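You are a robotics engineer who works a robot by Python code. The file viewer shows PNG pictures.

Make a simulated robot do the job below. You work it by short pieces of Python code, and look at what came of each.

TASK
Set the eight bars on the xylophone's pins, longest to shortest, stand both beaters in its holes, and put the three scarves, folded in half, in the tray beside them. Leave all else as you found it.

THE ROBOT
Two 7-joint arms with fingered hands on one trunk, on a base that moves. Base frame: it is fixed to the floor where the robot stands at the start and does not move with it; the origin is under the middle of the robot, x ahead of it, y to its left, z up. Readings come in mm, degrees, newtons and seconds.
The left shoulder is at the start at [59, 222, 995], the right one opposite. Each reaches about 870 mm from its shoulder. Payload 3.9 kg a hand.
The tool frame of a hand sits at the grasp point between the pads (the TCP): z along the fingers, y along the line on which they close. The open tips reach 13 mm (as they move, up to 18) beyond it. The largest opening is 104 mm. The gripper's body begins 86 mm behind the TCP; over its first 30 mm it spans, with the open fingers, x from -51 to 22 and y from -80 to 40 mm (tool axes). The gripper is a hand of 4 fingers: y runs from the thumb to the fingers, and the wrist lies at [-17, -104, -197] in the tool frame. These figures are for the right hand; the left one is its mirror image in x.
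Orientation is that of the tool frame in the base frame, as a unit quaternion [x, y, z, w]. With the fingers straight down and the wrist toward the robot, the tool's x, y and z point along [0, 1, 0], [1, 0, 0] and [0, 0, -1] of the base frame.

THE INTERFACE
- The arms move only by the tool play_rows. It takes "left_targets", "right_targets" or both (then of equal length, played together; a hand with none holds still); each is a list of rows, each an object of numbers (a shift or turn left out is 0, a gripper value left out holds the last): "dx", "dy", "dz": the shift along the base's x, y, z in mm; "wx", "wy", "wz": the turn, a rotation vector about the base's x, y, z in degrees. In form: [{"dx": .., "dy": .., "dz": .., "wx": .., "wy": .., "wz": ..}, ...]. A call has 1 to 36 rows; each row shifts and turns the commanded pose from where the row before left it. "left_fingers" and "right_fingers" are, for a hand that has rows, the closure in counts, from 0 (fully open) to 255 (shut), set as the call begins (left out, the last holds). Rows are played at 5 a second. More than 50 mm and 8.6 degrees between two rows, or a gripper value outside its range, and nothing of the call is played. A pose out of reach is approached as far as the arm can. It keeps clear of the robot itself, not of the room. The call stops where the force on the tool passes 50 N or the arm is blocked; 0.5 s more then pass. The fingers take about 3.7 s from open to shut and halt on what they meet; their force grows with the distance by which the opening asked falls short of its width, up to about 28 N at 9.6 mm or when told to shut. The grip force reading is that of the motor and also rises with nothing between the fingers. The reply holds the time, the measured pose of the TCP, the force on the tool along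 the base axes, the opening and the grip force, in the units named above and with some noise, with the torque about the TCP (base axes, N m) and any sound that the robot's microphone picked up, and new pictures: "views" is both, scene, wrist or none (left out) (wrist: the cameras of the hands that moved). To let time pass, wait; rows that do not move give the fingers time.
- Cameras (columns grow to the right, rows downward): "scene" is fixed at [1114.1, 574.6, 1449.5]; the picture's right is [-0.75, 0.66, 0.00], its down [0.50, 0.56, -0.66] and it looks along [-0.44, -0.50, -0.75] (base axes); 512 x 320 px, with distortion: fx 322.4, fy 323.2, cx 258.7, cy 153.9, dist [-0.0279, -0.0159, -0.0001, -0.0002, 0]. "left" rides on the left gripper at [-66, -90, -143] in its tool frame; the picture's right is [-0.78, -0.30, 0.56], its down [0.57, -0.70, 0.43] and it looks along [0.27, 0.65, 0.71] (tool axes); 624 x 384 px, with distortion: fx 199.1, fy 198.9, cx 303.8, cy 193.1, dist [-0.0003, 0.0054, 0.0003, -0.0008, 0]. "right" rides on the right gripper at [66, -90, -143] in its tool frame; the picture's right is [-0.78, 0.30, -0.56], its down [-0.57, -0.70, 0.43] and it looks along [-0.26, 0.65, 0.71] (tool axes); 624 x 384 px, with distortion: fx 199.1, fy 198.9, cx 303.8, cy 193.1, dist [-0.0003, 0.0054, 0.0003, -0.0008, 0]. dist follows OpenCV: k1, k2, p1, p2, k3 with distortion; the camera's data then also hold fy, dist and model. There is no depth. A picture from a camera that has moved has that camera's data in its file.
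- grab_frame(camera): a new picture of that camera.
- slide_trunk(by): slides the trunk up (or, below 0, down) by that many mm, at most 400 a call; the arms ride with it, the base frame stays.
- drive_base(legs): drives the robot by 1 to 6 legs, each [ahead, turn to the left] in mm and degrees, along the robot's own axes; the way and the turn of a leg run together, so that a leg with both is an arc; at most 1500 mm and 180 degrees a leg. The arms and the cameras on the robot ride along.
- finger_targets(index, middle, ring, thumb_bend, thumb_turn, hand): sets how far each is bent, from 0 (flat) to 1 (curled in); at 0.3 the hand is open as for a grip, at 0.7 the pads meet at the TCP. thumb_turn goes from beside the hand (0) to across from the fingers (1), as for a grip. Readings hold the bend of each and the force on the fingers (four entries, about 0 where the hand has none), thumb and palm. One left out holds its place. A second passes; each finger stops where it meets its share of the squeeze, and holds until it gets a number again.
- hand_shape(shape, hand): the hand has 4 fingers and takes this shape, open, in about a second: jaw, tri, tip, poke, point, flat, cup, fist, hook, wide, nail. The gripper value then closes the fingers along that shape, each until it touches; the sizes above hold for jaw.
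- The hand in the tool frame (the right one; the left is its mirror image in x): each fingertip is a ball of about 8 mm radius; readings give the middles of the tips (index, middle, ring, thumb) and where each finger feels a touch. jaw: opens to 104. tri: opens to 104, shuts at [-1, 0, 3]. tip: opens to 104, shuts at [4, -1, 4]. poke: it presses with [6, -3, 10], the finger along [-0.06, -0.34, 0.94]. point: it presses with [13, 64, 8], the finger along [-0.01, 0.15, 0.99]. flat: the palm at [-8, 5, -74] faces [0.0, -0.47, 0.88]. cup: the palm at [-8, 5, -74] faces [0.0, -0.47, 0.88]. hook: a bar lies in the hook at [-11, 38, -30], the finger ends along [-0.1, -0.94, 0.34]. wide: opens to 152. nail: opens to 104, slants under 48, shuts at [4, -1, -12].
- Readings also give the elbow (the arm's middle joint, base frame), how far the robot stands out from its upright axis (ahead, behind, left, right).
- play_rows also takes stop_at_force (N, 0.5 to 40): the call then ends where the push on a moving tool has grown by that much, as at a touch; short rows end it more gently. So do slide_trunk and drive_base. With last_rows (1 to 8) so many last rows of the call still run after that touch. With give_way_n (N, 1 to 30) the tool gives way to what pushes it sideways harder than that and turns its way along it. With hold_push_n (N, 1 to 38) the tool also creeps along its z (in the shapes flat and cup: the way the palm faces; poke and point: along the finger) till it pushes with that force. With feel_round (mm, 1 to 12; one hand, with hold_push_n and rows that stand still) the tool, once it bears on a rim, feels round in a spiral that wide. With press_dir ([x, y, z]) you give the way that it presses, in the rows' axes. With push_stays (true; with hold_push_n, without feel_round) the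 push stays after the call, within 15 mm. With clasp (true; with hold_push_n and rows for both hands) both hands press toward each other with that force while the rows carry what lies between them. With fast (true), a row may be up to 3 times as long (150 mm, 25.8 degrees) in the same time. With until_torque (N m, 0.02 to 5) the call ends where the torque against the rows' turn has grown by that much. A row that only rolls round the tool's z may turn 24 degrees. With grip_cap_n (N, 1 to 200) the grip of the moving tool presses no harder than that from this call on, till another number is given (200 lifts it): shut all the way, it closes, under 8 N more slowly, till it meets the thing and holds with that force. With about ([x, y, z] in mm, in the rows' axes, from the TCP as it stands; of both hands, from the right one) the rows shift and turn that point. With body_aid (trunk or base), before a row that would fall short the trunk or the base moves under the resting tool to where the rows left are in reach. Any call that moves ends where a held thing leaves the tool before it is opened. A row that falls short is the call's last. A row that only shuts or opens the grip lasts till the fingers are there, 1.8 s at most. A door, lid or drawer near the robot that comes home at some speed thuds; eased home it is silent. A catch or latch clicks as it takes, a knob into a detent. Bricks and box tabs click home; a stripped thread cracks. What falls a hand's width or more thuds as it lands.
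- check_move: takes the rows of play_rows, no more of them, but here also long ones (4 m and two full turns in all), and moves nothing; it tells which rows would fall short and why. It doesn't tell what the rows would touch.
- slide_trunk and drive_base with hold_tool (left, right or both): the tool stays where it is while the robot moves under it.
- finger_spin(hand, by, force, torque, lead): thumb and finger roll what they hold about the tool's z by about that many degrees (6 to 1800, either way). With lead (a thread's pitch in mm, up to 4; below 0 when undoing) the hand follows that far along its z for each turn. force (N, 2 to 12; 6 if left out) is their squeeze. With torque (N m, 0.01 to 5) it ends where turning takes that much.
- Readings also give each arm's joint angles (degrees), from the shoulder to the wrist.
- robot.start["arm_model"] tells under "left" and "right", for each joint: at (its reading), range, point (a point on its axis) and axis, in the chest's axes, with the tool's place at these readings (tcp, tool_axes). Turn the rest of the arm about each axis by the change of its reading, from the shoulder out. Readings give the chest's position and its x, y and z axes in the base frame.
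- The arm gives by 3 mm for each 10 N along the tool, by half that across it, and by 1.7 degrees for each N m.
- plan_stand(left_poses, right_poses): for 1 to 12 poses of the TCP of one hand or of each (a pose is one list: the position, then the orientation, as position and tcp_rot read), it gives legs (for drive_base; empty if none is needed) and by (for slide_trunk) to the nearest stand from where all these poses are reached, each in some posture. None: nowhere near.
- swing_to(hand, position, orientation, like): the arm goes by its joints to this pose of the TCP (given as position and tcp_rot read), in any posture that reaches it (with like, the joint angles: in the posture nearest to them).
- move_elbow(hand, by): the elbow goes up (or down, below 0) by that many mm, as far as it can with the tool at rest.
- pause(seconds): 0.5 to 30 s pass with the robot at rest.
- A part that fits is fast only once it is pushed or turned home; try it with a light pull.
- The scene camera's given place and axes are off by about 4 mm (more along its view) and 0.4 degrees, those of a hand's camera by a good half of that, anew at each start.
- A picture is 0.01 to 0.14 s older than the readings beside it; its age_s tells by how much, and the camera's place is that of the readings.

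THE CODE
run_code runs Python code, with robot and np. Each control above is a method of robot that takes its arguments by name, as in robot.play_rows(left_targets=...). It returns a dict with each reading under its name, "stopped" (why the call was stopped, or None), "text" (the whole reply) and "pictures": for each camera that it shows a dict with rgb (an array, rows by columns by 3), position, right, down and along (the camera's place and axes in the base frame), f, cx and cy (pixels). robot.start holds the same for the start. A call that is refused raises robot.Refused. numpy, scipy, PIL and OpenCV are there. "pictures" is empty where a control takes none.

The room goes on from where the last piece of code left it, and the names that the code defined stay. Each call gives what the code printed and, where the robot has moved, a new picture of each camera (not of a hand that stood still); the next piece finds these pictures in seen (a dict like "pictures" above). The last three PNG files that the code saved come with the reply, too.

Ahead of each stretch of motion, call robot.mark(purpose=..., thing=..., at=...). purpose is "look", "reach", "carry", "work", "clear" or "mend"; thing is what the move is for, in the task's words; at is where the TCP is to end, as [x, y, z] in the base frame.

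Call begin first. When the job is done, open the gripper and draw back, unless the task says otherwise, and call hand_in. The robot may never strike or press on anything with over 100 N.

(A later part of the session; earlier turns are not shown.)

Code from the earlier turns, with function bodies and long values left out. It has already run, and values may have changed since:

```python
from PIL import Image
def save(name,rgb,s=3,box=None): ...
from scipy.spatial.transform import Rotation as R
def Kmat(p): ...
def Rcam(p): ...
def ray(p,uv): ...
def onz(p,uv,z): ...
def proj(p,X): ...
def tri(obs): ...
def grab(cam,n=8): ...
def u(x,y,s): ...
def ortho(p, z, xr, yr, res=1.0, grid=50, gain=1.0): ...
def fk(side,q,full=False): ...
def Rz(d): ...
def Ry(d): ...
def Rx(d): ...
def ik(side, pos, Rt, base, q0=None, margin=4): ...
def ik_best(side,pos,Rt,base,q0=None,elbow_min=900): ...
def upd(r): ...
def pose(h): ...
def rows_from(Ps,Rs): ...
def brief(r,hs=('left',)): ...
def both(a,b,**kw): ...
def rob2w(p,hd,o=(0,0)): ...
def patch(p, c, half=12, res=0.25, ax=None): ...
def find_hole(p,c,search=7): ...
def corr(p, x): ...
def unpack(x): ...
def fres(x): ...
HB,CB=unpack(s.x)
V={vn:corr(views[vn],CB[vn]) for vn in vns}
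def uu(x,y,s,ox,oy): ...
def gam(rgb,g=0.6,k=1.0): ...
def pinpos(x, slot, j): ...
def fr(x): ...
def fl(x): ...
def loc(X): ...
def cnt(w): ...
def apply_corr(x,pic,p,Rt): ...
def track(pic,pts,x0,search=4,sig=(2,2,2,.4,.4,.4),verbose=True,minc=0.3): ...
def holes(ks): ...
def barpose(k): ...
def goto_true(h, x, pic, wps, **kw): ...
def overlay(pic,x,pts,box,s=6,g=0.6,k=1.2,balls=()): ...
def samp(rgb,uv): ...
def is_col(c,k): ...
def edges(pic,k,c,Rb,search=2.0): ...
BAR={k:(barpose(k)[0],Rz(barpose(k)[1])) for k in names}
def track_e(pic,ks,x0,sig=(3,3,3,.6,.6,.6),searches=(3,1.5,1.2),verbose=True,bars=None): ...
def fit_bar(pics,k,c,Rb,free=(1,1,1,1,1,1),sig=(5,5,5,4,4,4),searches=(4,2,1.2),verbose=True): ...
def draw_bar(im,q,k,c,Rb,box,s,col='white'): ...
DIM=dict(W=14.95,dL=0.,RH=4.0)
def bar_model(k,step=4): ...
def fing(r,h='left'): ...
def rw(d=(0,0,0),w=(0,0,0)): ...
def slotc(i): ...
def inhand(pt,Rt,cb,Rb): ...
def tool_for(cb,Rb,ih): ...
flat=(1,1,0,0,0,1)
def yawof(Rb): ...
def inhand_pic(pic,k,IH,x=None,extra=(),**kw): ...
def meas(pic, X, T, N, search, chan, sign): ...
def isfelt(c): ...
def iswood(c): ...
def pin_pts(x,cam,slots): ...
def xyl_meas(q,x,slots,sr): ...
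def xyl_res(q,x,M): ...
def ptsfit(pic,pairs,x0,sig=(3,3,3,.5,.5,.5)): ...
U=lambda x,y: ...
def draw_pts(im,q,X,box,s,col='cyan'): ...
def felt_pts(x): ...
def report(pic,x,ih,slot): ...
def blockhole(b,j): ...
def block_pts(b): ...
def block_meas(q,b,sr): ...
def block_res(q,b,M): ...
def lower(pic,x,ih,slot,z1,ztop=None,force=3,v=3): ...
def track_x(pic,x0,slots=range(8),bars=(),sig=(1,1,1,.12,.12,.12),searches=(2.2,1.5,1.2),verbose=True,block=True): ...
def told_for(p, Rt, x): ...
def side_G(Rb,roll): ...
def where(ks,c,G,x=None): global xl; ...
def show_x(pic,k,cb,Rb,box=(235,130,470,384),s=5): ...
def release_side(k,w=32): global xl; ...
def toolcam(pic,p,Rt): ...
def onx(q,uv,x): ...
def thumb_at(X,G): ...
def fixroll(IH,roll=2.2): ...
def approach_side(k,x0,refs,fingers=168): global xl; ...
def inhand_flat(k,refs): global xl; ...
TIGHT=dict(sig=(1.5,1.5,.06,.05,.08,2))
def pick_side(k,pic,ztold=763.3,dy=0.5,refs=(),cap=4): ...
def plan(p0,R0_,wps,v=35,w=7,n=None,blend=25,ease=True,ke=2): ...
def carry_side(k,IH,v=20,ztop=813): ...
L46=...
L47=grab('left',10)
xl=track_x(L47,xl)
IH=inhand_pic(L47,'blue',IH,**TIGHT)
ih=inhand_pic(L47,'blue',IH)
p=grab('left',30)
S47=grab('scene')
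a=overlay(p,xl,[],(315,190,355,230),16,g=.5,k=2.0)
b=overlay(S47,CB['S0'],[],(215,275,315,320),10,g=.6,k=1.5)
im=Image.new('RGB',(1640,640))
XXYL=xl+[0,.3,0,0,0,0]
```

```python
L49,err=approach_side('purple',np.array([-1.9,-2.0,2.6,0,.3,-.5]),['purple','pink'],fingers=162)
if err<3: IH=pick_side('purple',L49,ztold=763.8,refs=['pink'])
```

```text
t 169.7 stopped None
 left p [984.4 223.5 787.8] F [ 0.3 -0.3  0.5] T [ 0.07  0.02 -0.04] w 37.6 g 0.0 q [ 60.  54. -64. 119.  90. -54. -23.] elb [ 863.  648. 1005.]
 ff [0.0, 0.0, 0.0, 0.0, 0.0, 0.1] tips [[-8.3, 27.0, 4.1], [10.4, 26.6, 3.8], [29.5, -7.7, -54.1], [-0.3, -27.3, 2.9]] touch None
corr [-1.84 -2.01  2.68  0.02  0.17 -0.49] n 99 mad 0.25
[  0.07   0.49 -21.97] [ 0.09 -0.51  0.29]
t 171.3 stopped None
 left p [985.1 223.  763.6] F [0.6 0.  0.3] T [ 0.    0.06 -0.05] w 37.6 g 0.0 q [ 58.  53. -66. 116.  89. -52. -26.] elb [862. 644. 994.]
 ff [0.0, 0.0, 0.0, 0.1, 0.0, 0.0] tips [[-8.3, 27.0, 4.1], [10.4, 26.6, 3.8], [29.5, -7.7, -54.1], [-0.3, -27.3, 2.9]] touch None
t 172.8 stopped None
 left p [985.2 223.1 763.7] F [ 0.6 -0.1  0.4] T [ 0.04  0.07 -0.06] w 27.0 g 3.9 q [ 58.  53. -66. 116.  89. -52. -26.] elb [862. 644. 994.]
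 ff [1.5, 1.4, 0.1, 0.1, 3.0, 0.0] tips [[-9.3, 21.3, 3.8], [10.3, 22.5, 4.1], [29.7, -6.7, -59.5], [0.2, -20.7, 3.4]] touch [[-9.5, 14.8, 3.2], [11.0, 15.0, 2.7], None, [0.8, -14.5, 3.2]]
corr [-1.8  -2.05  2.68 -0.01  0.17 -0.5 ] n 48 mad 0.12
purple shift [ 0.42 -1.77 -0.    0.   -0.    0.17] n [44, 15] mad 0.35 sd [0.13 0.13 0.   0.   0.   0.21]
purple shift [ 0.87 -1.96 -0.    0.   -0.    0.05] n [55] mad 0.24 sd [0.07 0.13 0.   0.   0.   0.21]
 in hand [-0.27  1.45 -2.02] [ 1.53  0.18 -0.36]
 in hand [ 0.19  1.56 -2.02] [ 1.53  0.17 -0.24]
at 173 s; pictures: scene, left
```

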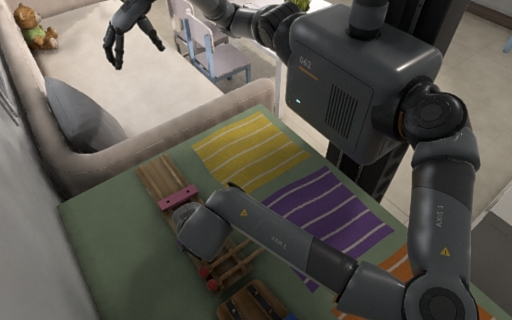

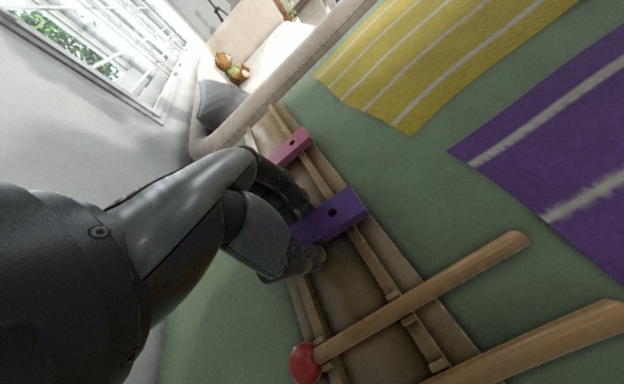

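```python
r=carry_side('purple',IH)
if not r['stopped']:
    L50=grab('left',12); xl=track_x(L50,XXYL); IH=inhand_pic(L50,'purple',IH,**TIGHT); inhand_pic(L50,'purple',IH); cb,Rb=report(L50,xl,IH,1); show_x(L50,'purple',cb,Rb)
```

```text
19
t 176.9 stopped None
 left p [1009.3  458.8  808.6] F [0.1 0.  0.6] T [ 0.05 -0.03 -0.02] w 26.8 g 4.2 q [ 45.  88. -49. 119. 123. -59. -58.] elb [ 744.  754. 1075.]
 ff [1.8, 1.4, 0.1, 0.0, 3.2, 0.1] tips [[-9.3, 22.4, 4.3], [10.3, 22.5, 4.1], [29.2, -4.7, -61.0], [0.2, -20.7, 3.4]] touch [[-8.8, 14.5, 3.9], [11.1, 15.3, 3.2], None, [-0.4, -13.3, 2.4]]
corr [-0.37 -3.3   2.13 -0.17  0.45 -0.62] n 40 12 0 [] mad 0.31
 in hand [ 0.25  1.53 -2.  ] [ 1.55  0.21 -0.81]
 in hand [-0.97 -2.04 -7.47] [ 4.19  4.98 -4.2 ]
 hole-pin (along, across, above tip centre): near [-0.68 -0.57 10.6 ] far [-0.69 -0.11 10.51]  tilt [-0.25  0.08  0.44] top z 812.6
at 177 s; pictures: scene, left, a.png
```

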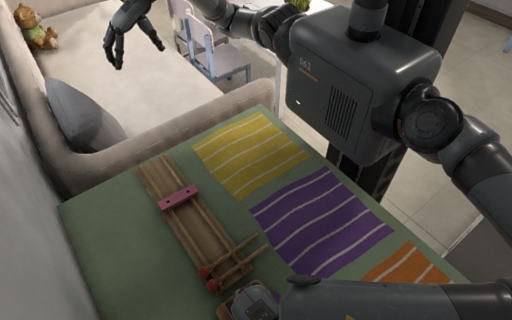

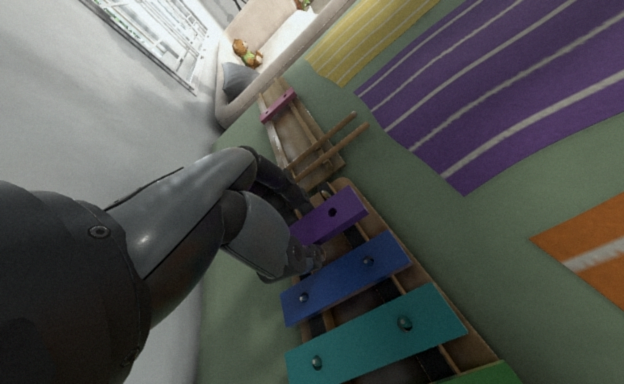

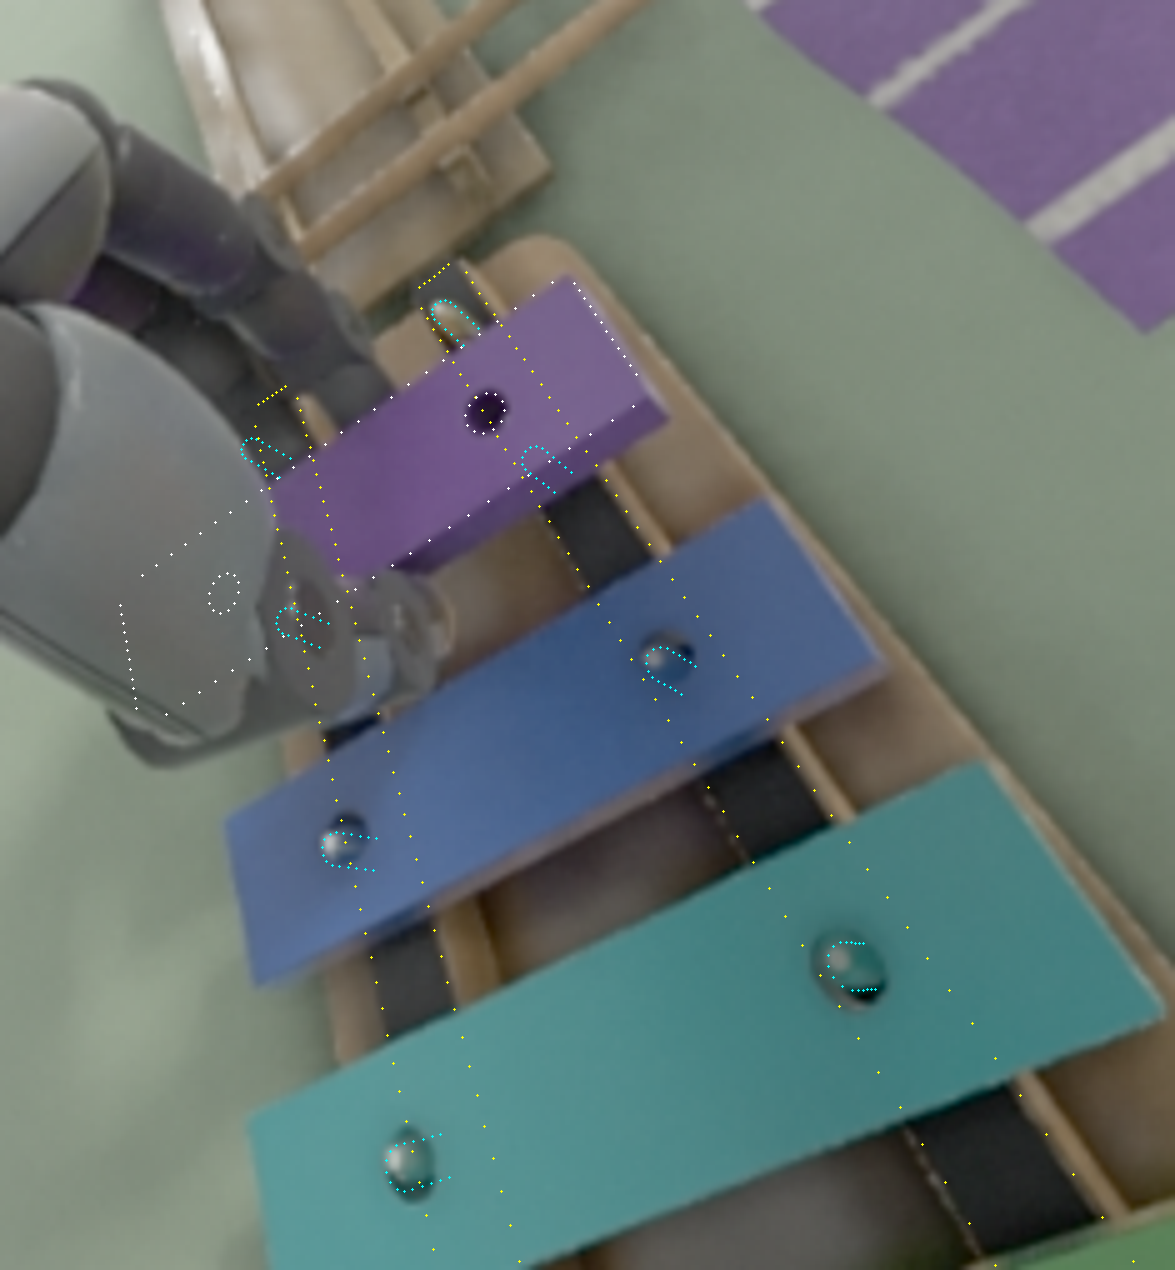

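```python
r=lower(L50,xl,IH,1,797,ztop=808)
L51=grab('left',20); xl=track_x(L51,xl); ih=inhand_pic(L51,'purple',IH,**TIGHT); cb,Rb=report(L51,xl,ih,1); overlay(L51,xl,[],(235,150,470,360),5,g=.55,k=1.6).save('a.png')
```

```text
t 178.7 stopped None
 left p [1010.6  458.5  794.2] F [ 0.4 -0.4  1.3] T [ 0.02  0.04 -0.04] w 26.8 g 4.4 q [ 44.  87. -49. 118. 121. -58. -59.] elb [ 747.  753. 1067.]
 ff [2.0, 1.5, 0.1, 0.1, 4.7, 0.1] tips [[-9.3, 22.4, 4.3], [10.3, 22.5, 4.1], [29.2, -4.7, -61.0], [0.2, -20.7, 3.4]] touch [[-8.9, 15.0, 3.8], [10.5, 15.6, 2.8], None, [-1.2, -17.3, 3.8]]
corr [ 0.08 -2.42  1.53 -0.02  0.46 -0.84] n 37 7 0 [] mad 0.19
 in hand [ 0.19  1.71 -1.97] [ 1.57  0.23 -1.09]
 hole-pin (along, across, above tip centre): near [ 0.54  0.33 -4.7 ] far [ 0.54  0.38 -4.77]  tilt [-0.08  0.07  0.05] top z 797.3
at 179 s; pictures: scene, left, a.png
```

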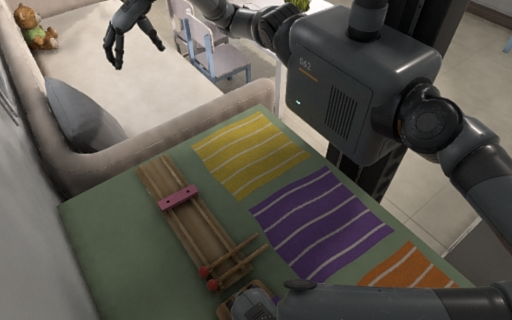

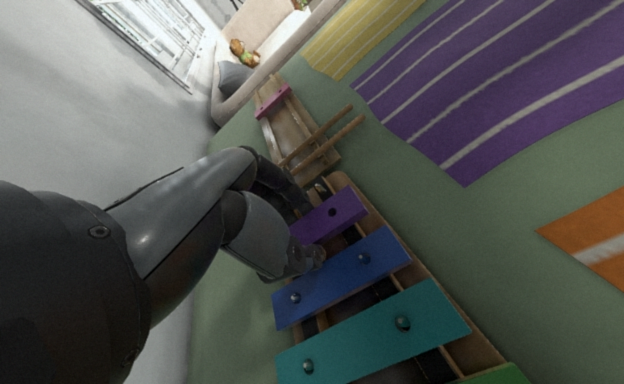

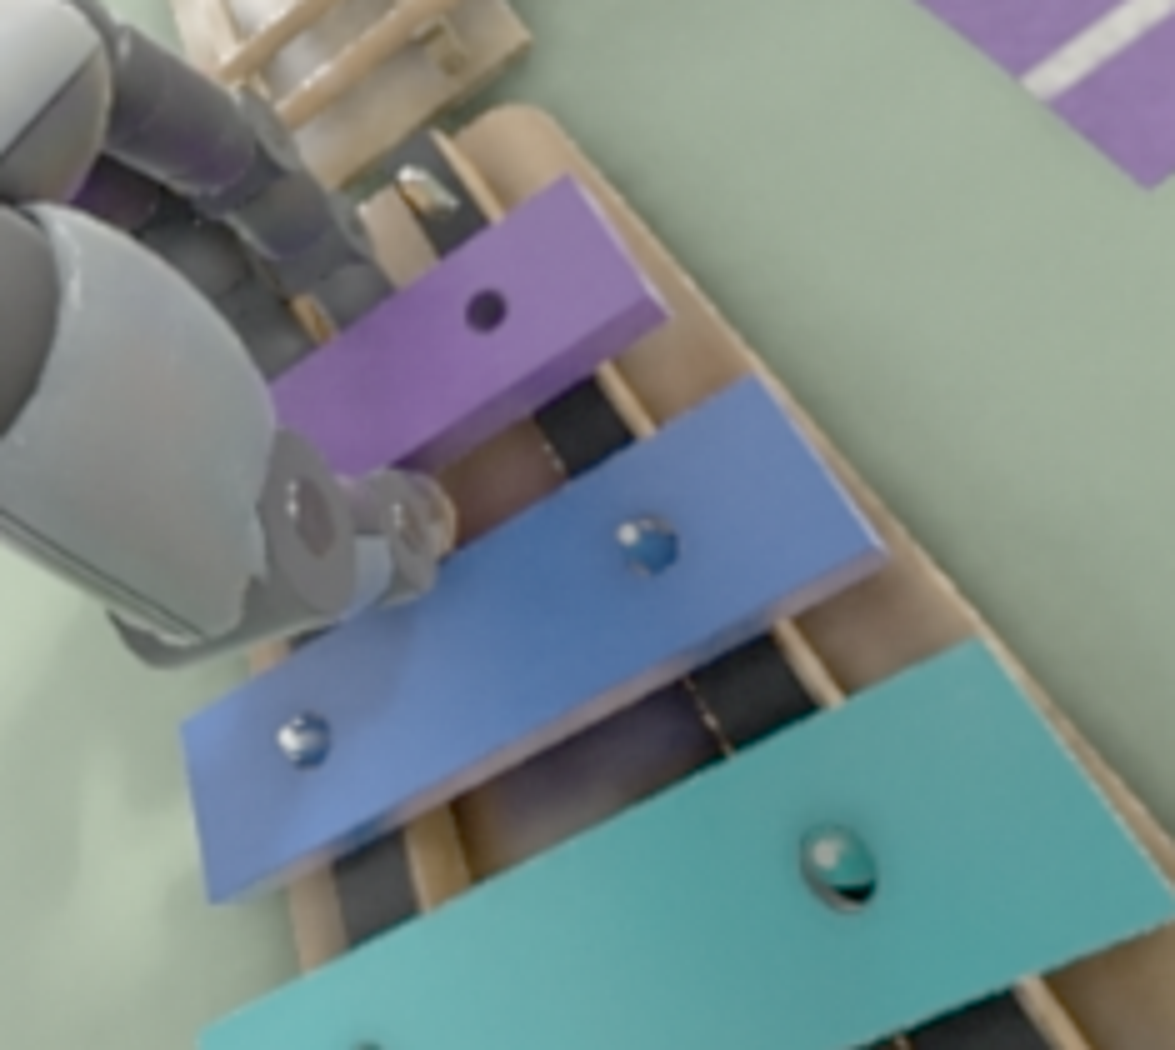

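```python
print(XXYL, xl)
print(pose('left'))
```

```text
[-0.96 -3.45  2.42  0.03  0.4  -0.55] [ 0.08 -2.42  1.53 -0.02  0.46 -0.84]
(array([1010.6,  458.5,  794.2]), array([[ 1.  , -0.08,  0.  ],
       [-0.08, -1.  , -0.03],
       [ 0.  ,  0.03, -1.  ]]))
at 179 s; pictures: none, as the robot has not moved
```

```python
XXYL0=XXYL.copy()
xl=XXYL.copy()
pic=release_side('purple',w=33)
print(xl)
```

```text
t 180.6 stopped None
 left p [1008.4  433.3  825.4] F [-0.1 -0.1  1. ] T [ 0.08 -0.05 -0.01] w 31.7 g 0.1 q [ 48.  86. -48. 120. 120. -59. -54.] elb [ 755.  749. 1076.]
 ff [0.0, 0.1, 0.0, 0.0, 0.0, 0.0] tips [[-8.7, 24.3, 4.5], [11.0, 23.5, 4.1], [29.7, -7.2, -54.3], [0.6, -24.7, 3.2]] touch None
corr [-0.21 -2.43  3.   -0.14  0.53 -0.54] n 51 21 0 [] mad 0.25
purple shift [-1.28 -1.59 -0.58  0.   -1.48  0.26] n [81] mad 0.12 sd [0.08 0.16 0.41 0.   0.41 0.19]
[-1.15 -1.68 -0.58]
purple shift [-1.23 -1.36  0.    0.   -0.   -0.31] n [82] mad 0.24 sd [0.09 0.05 0.   0.   0.   0.1 ]
[-0.21 -2.43  3.   -0.14  0.53 -0.54]
at 181 s; pictures: scene, left, a.png
```

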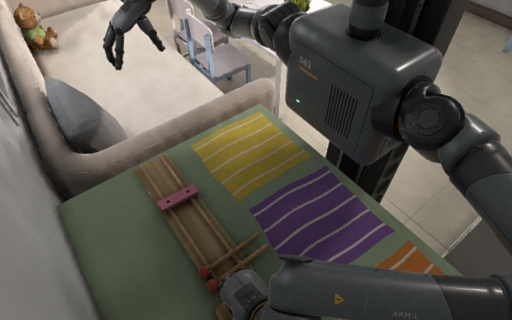

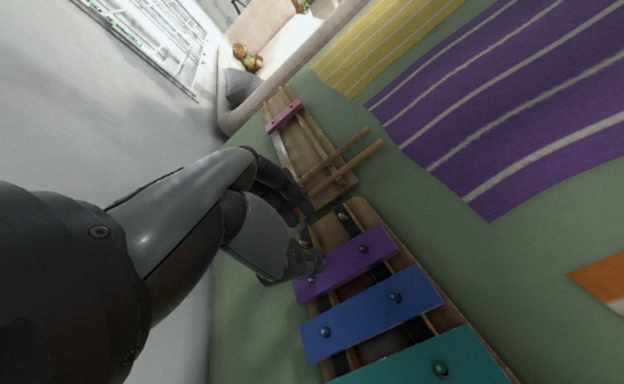

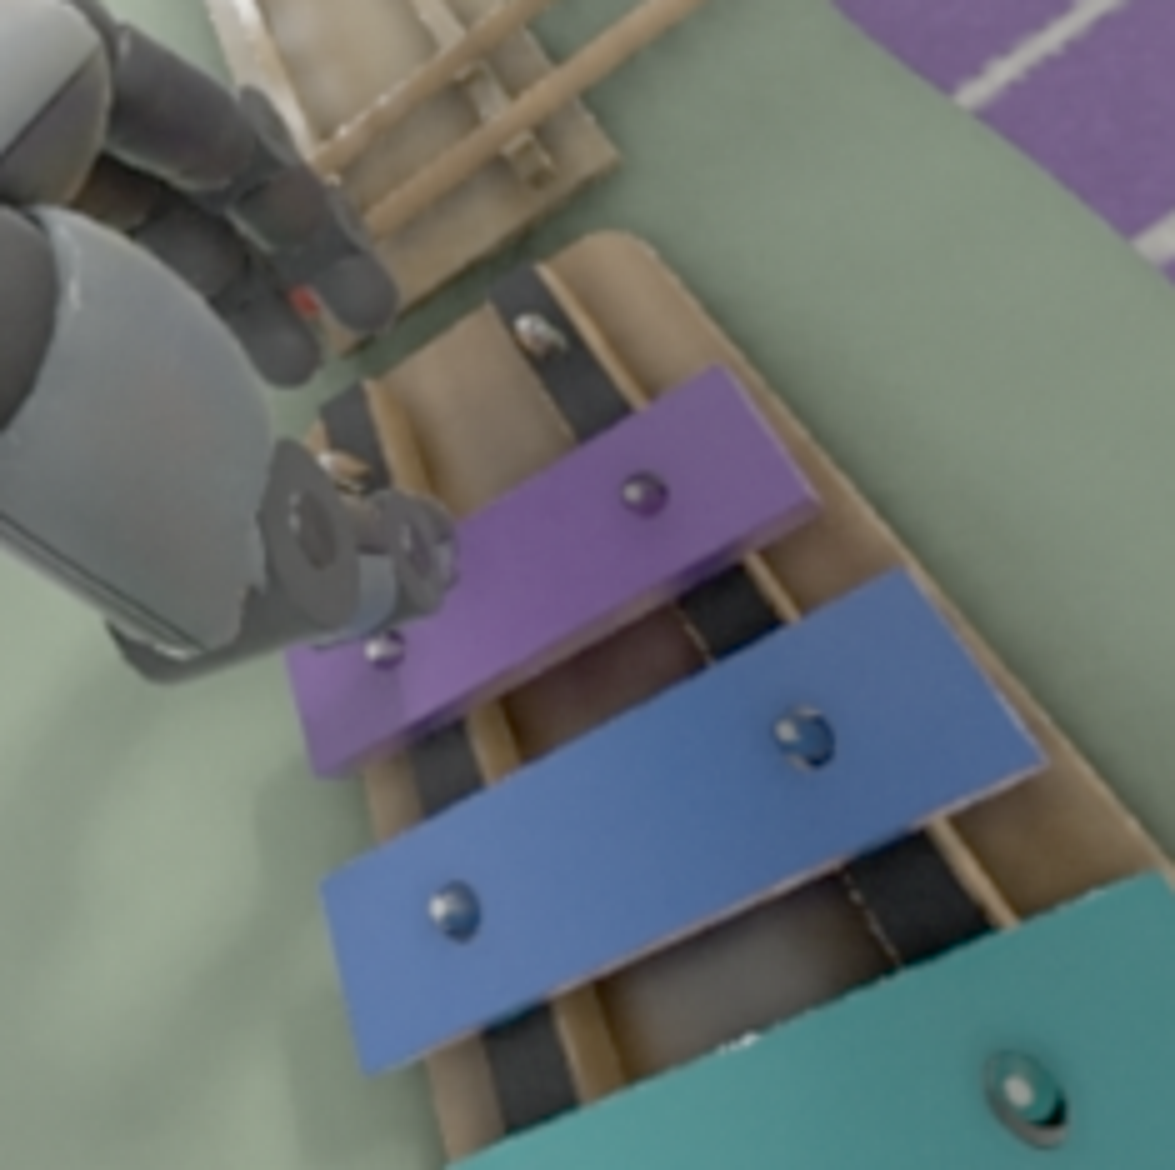

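```python
XXYL=(XXYL0+xl)/2
L,err=approach_side('pink',np.array([-3.0,-2.0,3.0,.2,.27,-.4]),['pink'],fingers=162)
print(err,xl)
```

```text
t 183.2 stopped None
 left p [969.8  99.7 787.3] F [ 0.4 -0.2  0.5] T [ 0.04  0.02 -0.04] w 36.6 g 0.1 q [ 68.  34. -71. 107.  79. -52.  -9.] elb [903. 546. 992.]
 ff [0.0, 0.0, 0.0, 0.0, 0.0, 0.1] tips [[-8.6, 26.7, 4.1], [10.8, 27.0, 4.0], [29.7, -7.2, -54.3], [0.5, -27.1, 2.9]] touch None
corr [-1.88  1.64  3.23 -0.83  0.26 -0.4 ] n 53 mad 0.12
[  0.53  -0.54 -23.47] [-0.75 -0.41 -0.08]
0.5408494341800466 [-1.88  1.64  3.23 -0.83  0.26 -0.4 ]
at 183 s; pictures: scene, left
```

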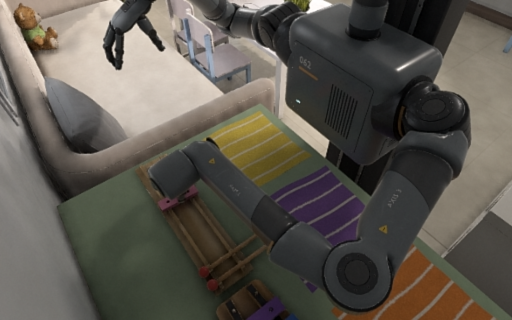

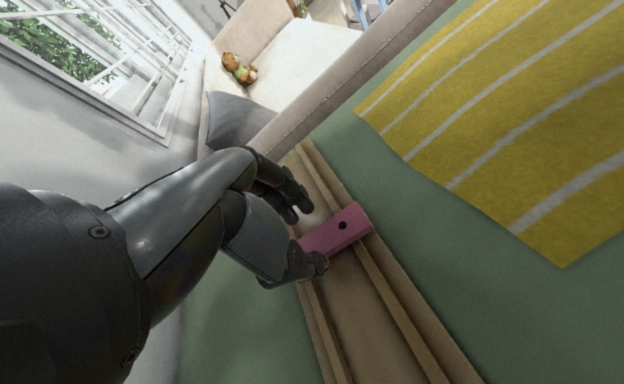

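```python
c,Rb=BAR['pink']; G=side_G(Rb,1.5)
L=grab('left',10)
xl=track_e(L,['pink'],np.array([-3.0,-2.0,3.0,.2,.27,-.4]),sig=(1.5,1.5,1,.03,.03,.1)); pt,Rt=apply_corr(xl,L,*pose('left')); print(G.T@(pt-c),np.degrees(R.from_matrix(Rt@G.T).as_rotvec()))
q=corr(L,xl)
b=fit_bar([q],'pink',c,Rb,free=(1,1,1,1,1,1),sig=(2,2,3,2,2,2)); print(b[0]-c)
overlay(L,xl,[],(260,170,400,290),7).save('a.png')
```

```text
corr [-1.84 -0.02  7.31  0.2   0.27 -0.43] n 51 mad 0.09
[  0.4   -1.33 -25.73] [ 0.28 -0.4  -0.11]
pink shift [ 0.04 -0.89 -1.66 -0.99  0.31  0.04] n [53] mad 0.08 sd [0.14 0.48 0.85 0.87 0.82 0.51]
[ 0.04 -0.89 -1.66]
at 183 s; pictures: a.png
```

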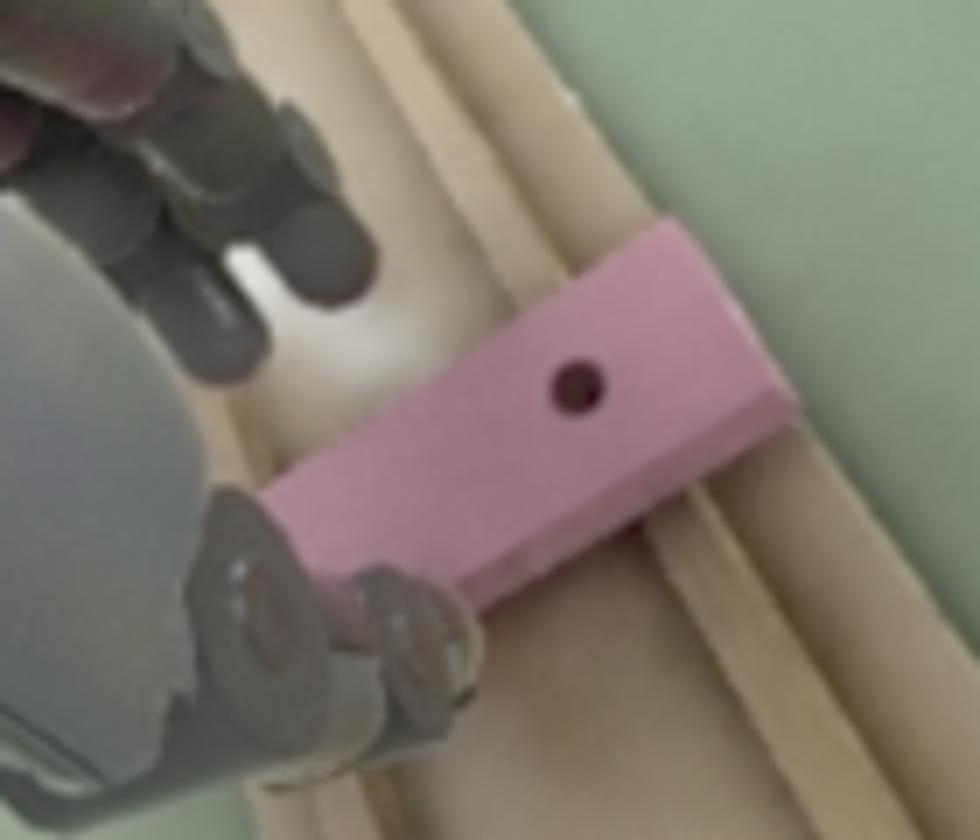

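```python
x0=np.array([-3.0,-2.0,3.0,.2,.27,-.4]); q=corr(L,x0)
b=fit_bar([q],'pink',c,Rb,free=flat,sig=(4,4,3,2,2,2)); print(b[0]-c)
box=(280,185,390,275)
im=overlay(L,x0,[],box,9); draw_bar(im,q,'pink',b[0],b[1],box,9,'cyan'); im.save('a.png')
```

```text
pink shift [-1.13  0.68 -0.    0.   -0.    0.65] n [53] mad 0.34 sd [0.09 0.13 0.   0.   0.   0.22]
[-1.13  0.68 -0.  ]
at 183 s; pictures: a.png
```

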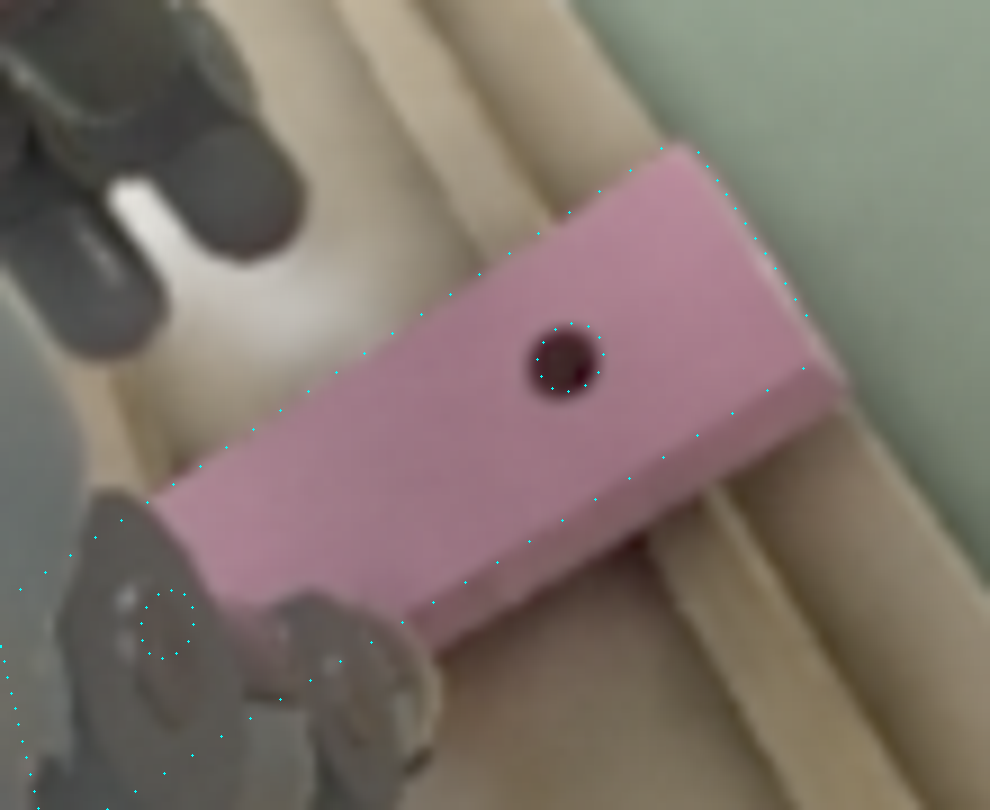

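```python
xl=track_e(L,['pink'],np.array([-3.0,-2.0,3.0,.2,.27,-.4]),sig=(1.5,1.5,.1,.03,.03,.1))
IH=pick_side('pink',L,ztold=763.8)
L=grab('left',8); overlay(L,xl,[],(260,170,420,300),6).save('a.png')
```

```text
corr [-1.12 -2.12  3.05  0.18  0.27 -0.82] n 53 mad 0.32
t 184.8 stopped None
 left p [970.6  99.9 763.7] F [0.5 0.1 0.6] T [ 0.02  0.04 -0.04] w 36.6 g 0.0 q [ 66.  33. -72. 105.  78. -51. -10.] elb [900. 545. 981.]
 ff [0.1, 0.0, 0.0, 0.1, 0.0, 0.0] tips [[-8.6, 26.7, 4.1], [10.8, 27.0, 4.0], [29.7, -7.2, -54.3], [0.5, -27.1, 2.9]] touch None
t 186.1 stopped None
 left p [970.5  99.9 763.8] F [ 0.7 -0.1  0.8] T [ 0.05  0.06 -0.06] w 25.6 g 3.9 q [ 66.  33. -72. 105.  78. -51. -10.] elb [900. 545. 981.]
 ff [2.0, 2.3, 0.0, 0.0, 4.1, 0.0] tips [[-8.9, 20.4, 3.9], [11.0, 21.1, 3.8], [29.7, -6.5, -59.7], [0.2, -21.1, 3.5]] touch [[-9.1, 15.2, 3.8], [11.3, 15.0, 4.5], None, [-0.9, -14.1, 3.7]]
pink shift [-0.05 -1.11  0.    0.    0.    0.84] n [50, 44] mad 0.17 sd [0.06 0.1  0.   0.   0.   0.22]
pink shift [-0.05 -1.54 -0.    0.   -0.    1.02] n [52] mad 0.32 sd [0.08 0.18 0.   0.   0.   0.3 ]
 in hand [-1.34  0.96 -2.01] [ 1.35  0.44 -0.77]
 in hand [-1.29  1.39 -2.  ] [ 1.34  0.45 -0.94]
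at 186 s; pictures: scene, left, a.png
```

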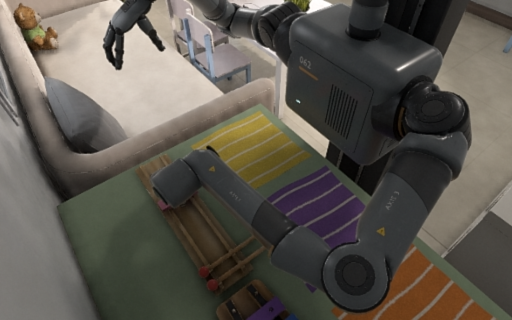

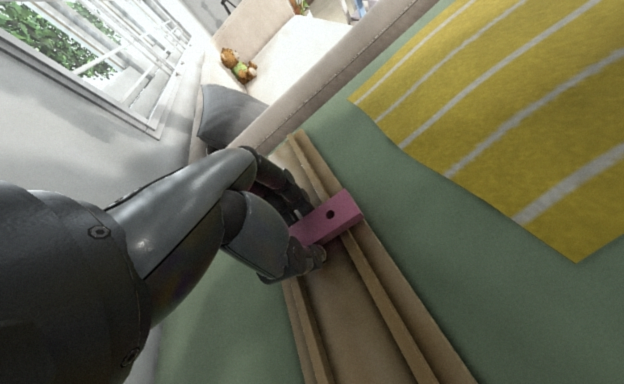

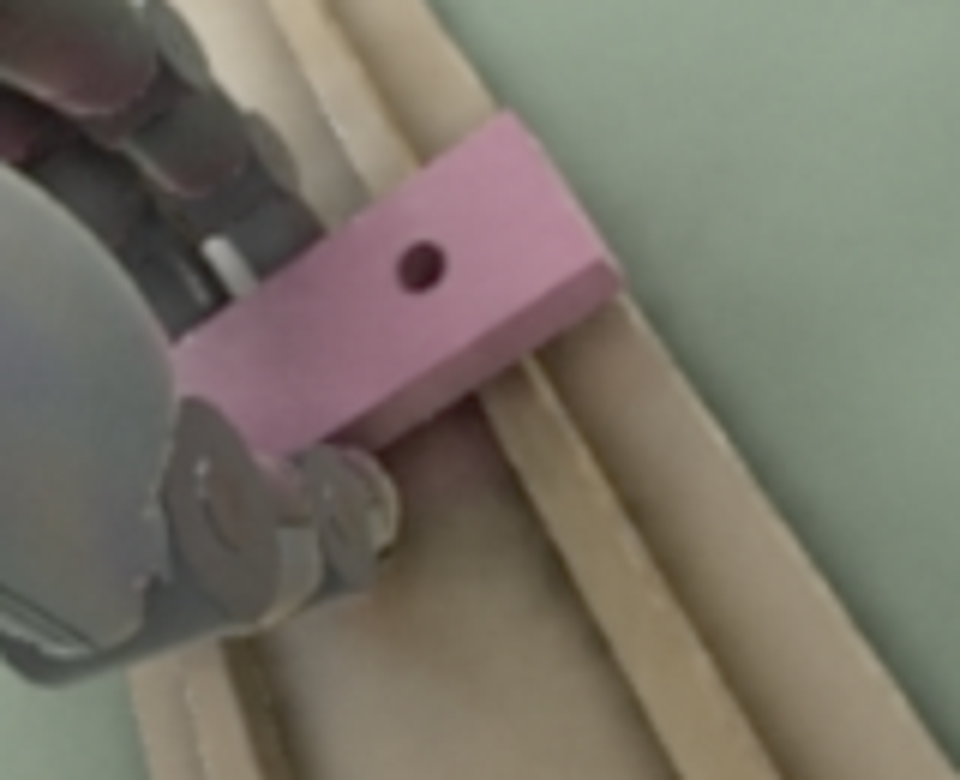

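```python
r=carry_side('pink',IH)
if not r['stopped']:
    L=grab('left',12); xl=track_x(L,XXYL); IH=inhand_pic(L,'pink',IH,**TIGHT); cb,Rb=report(L,xl,IH,0); show_x(L,'pink',cb,Rb)
```

```text
23
t 191.2 stopped None
 left p [1007.4  415.7  808.9] F [ 0.6 -0.1  0.2] T [ 0.02  0.06 -0.06] w 24.5 g 3.8 q [ 49.  83. -51. 121. 117. -57. -51.] elb [ 765.  744. 1064.]
 ff [1.9, 2.3, 0.0, 0.0, 4.2, 0.1] tips [[-8.9, 20.4, 3.9], [11.0, 21.1, 3.8], [29.4, -5.6, -61.1], [0.2, -21.1, 3.5]] touch [[-9.0, 15.3, 3.9], [11.0, 13.6, 4.1], None, [0.2, -14.0, 3.5]]
corr [ 0.23 -2.3   1.48 -0.    0.45 -0.99] n 30 1 0 [] mad 0.20
 in hand [-1.33  0.78 -2.  ] [ 1.37  0.46 -0.91]
 hole-pin (along, across, above tip centre): near [-1.06  1.35  9.89] far [-1.06  0.97  9.94]  tilt [-0.16 -0.05 -0.41] top z 812.0
at 191 s; pictures: scene, left, a.png
```

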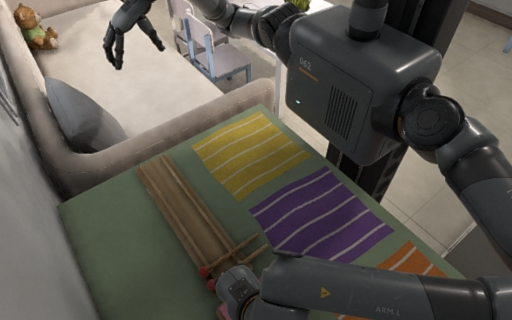

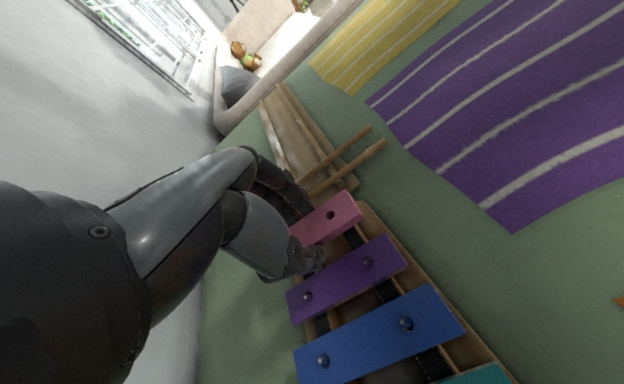

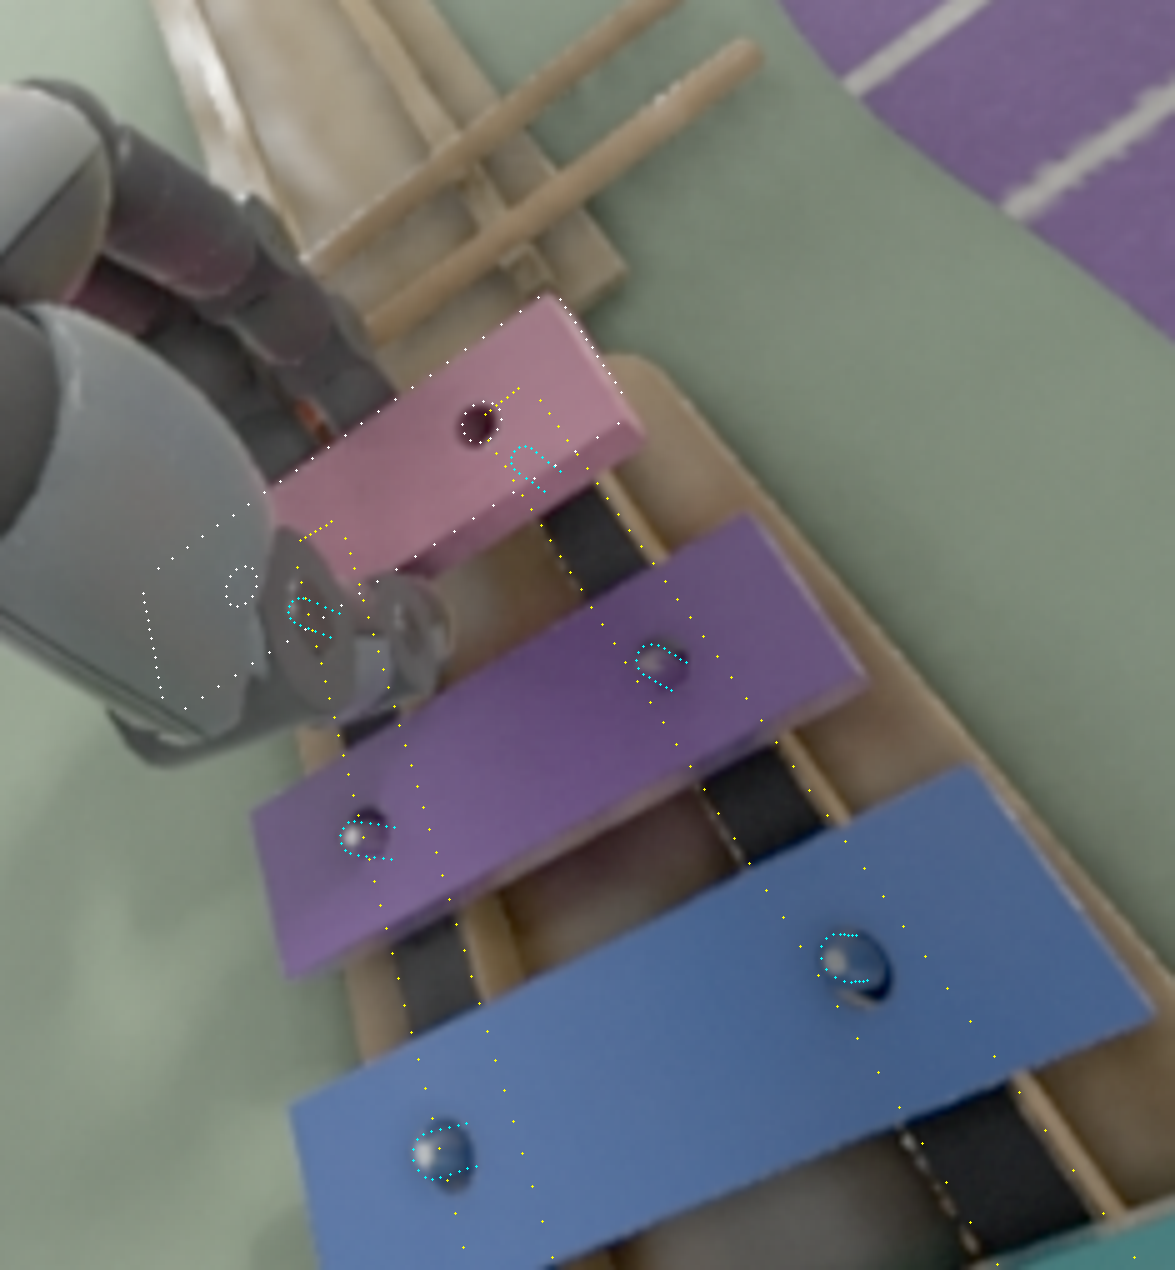

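```python
xa=track_e(L,['purple','blue'],XXYL,sig=(1.5,1.5,1,.1,.1,.2))
xb=track_e(L,['purple'],XXYL,sig=(1.5,1.5,.5,.05,.05,.2))
for x in (xl,xa,xb,XXYL): report(L,x,IH,0)
print(DIM)
```

```text
corr [ 0.28 -2.79  2.42 -0.03  0.51 -1.13] n 115 mad 0.22
corr [ 1.7  -2.6   3.8  -0.08  1.22 -0.58] n 93 mad 0.20
 hole-pin (along, across, above tip centre): near [-1.06  1.35  9.89] far [-1.06  0.97  9.94]  tilt [-0.16 -0.05 -0.41] top z 812.0
 hole-pin (along, across, above tip centre): near [-1.33  0.72 10.85] far [-1.34  0.21 10.85]  tilt [-0.19 -0.   -0.54] top z 812.9
 hole-pin (along, across, above tip centre): near [-0.85  1.09 11.97] far [-0.86  1.1  11.3 ]  tilt [-0.29  0.7   0.01] top z 813.7
 hole-pin (along, across, above tip centre): near [-1.12  0.79 11.2 ] far [-1.12  0.83 11.24]  tilt [-0.21 -0.04  0.04] top z 813.3
{'W': 14.7, 'dL': 0.0, 'RH': 3.7}
at 191 s; pictures: none, as the robot has not moved
```

```python
xl=(xl+xa+XXYL)/3
r=lower(L,xl,IH,0,797,ztop=808)
L=grab('left',12); xa=track_e(L,['purple','blue'],xl,sig=(1,1,.5,.1,.1,.2)); IH=inhand_pic(L,'pink',IH,**TIGHT); report(L,xa,IH,0); cb,Rb=report(L,xl,IH,0); show_x(L,'pink',cb,Rb)
```

```text
t 193.1 stopped None
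 left p [1009.6  414.1  793.2] F [-0.7 -0.4  1.6] T [ 0.07 -0.03 -0.01] w 24.4 g 4.3 q [ 48.  82. -52. 120. 115. -56. -52.] elb [ 768.  742. 1056.]
 ff [2.1, 2.4, 0.1, 0.1, 5.8, 0.0] tips [[-8.9, 20.4, 3.9], [11.0, 21.1, 3.8], [29.4, -5.6, -61.1], [0.2, -21.1, 3.5]] touch [[-9.0, 15.1, 4.4], [10.9, 14.7, 3.2], None, [-1.2, -16.8, 3.7]]
corr [-0.26 -3.96  2.73 -0.06  0.55 -1.01] n 129 mad 0.34
 in hand [-1.5   0.58 -1.99] [ 1.39  0.48 -1.14]
 hole-pin (along, across, above tip centre): near [ 0.45 -1.87 -4.53] far [ 0.45 -2.05 -4.55]  tilt [-0.2   0.03 -0.19] top z 797.5
 hole-pin (along, across, above tip centre): near [ 0.99 -0.39 -5.08] far [ 0.99 -0.45 -5.03]  tilt [-0.16 -0.05 -0.06] top z 797.0
at 193 s; pictures: scene, left, a.png
```

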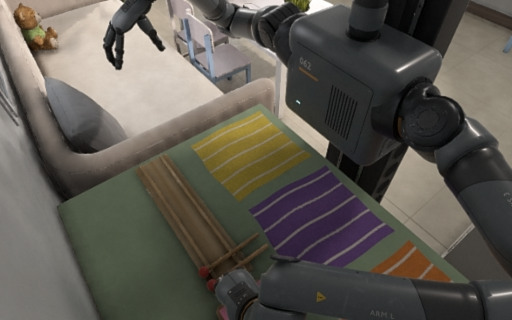

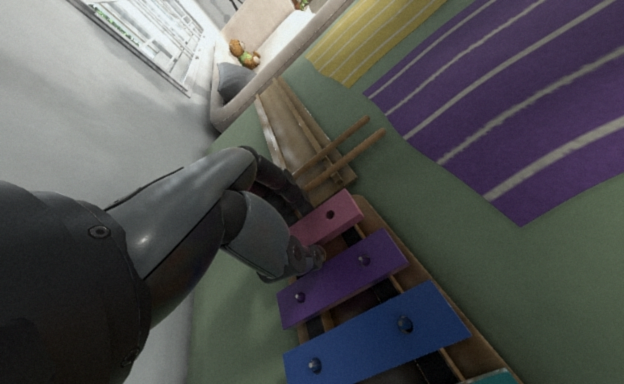

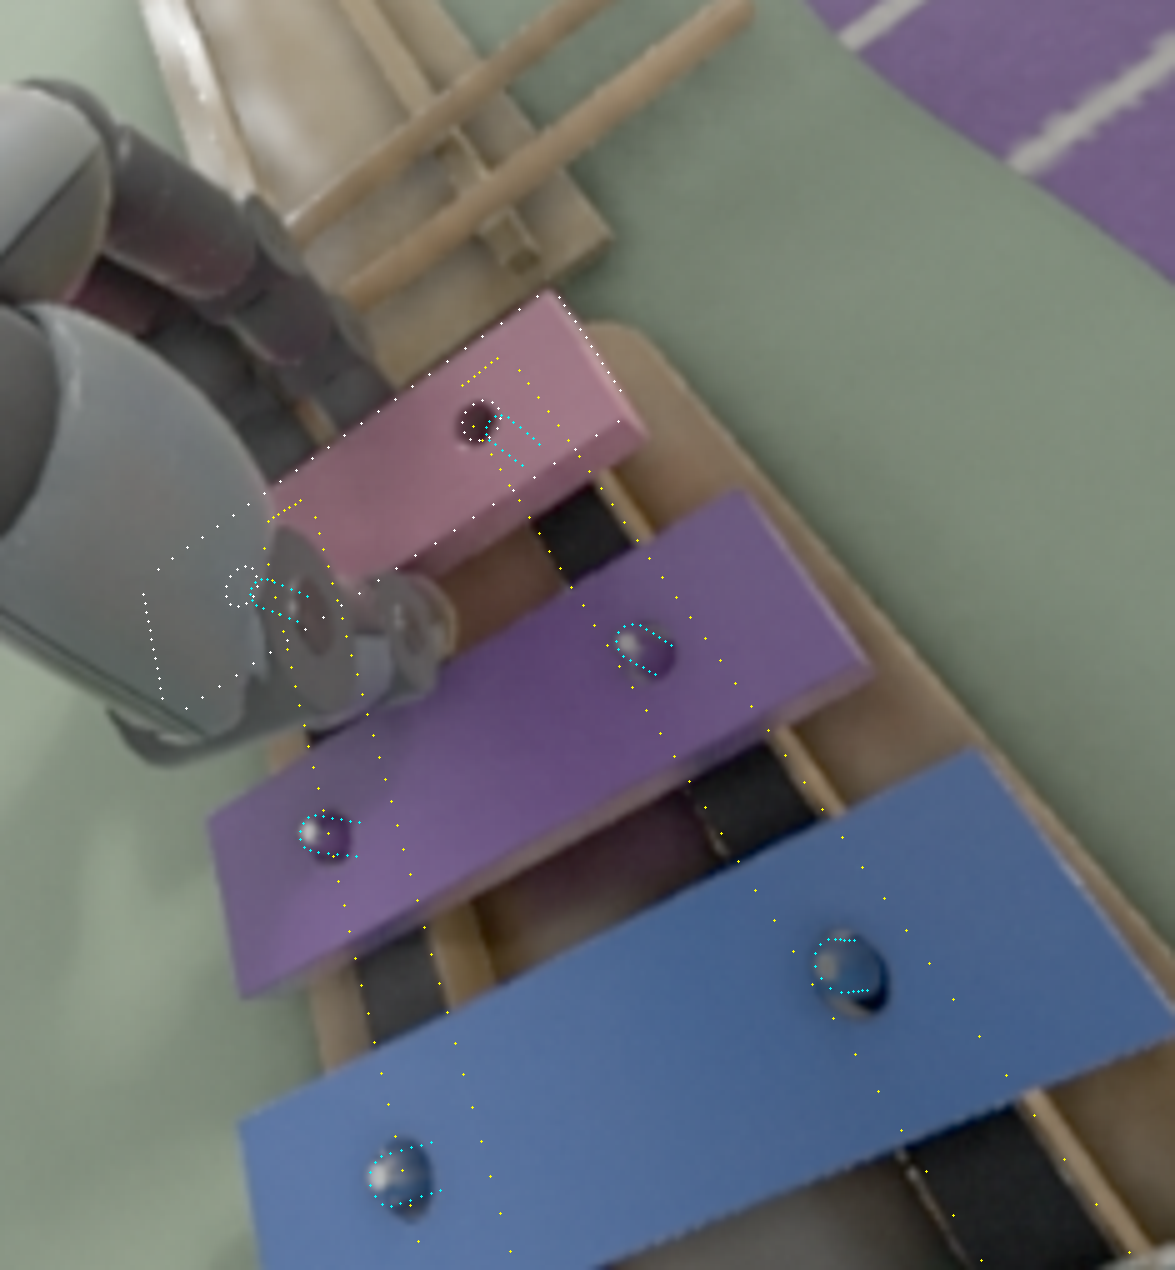

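```python
pic=release_side('pink',w=33)
V['Lpink']=grab('left',16); V['Rpink']=grab('right',8); V['Spink']=grab('scene',8); XLpink=xl.copy()
```

```text
t 195.0 stopped None
 left p [1007.2  388.8  825.2] F [0.4 0.1 0.5] T [ 0.01  0.04 -0.03] w 30.8 g 0.1 q [ 51.  81. -51. 122. 115. -58. -45.] elb [ 778.  737. 1060.]
 ff [0.1, 0.0, 0.0, 0.0, 0.1, 0.0] tips [[-9.7, 23.8, 3.7], [10.9, 23.6, 4.3], [29.7, -7.3, -53.5], [0.9, -25.2, 2.8]] touch None
corr [ 0.03 -3.5   1.33 -0.08  0.51 -0.91] n 22 0 0 [] mad 0.24
pink shift [ 0.22 -2.52 -1.94  0.   -2.18  0.66] n [83] mad 0.12 sd [0.08 0.15 0.41 0.   0.46 0.19]
[ 0.41 -2.5  -1.94]
pink shift [ 0.09 -1.84 -0.    0.   -0.   -0.1 ] n [83] mad 0.15 sd [0.05 0.05 0.   0.   0.   0.11]
at 195 s; pictures: scene, left, a.png
```

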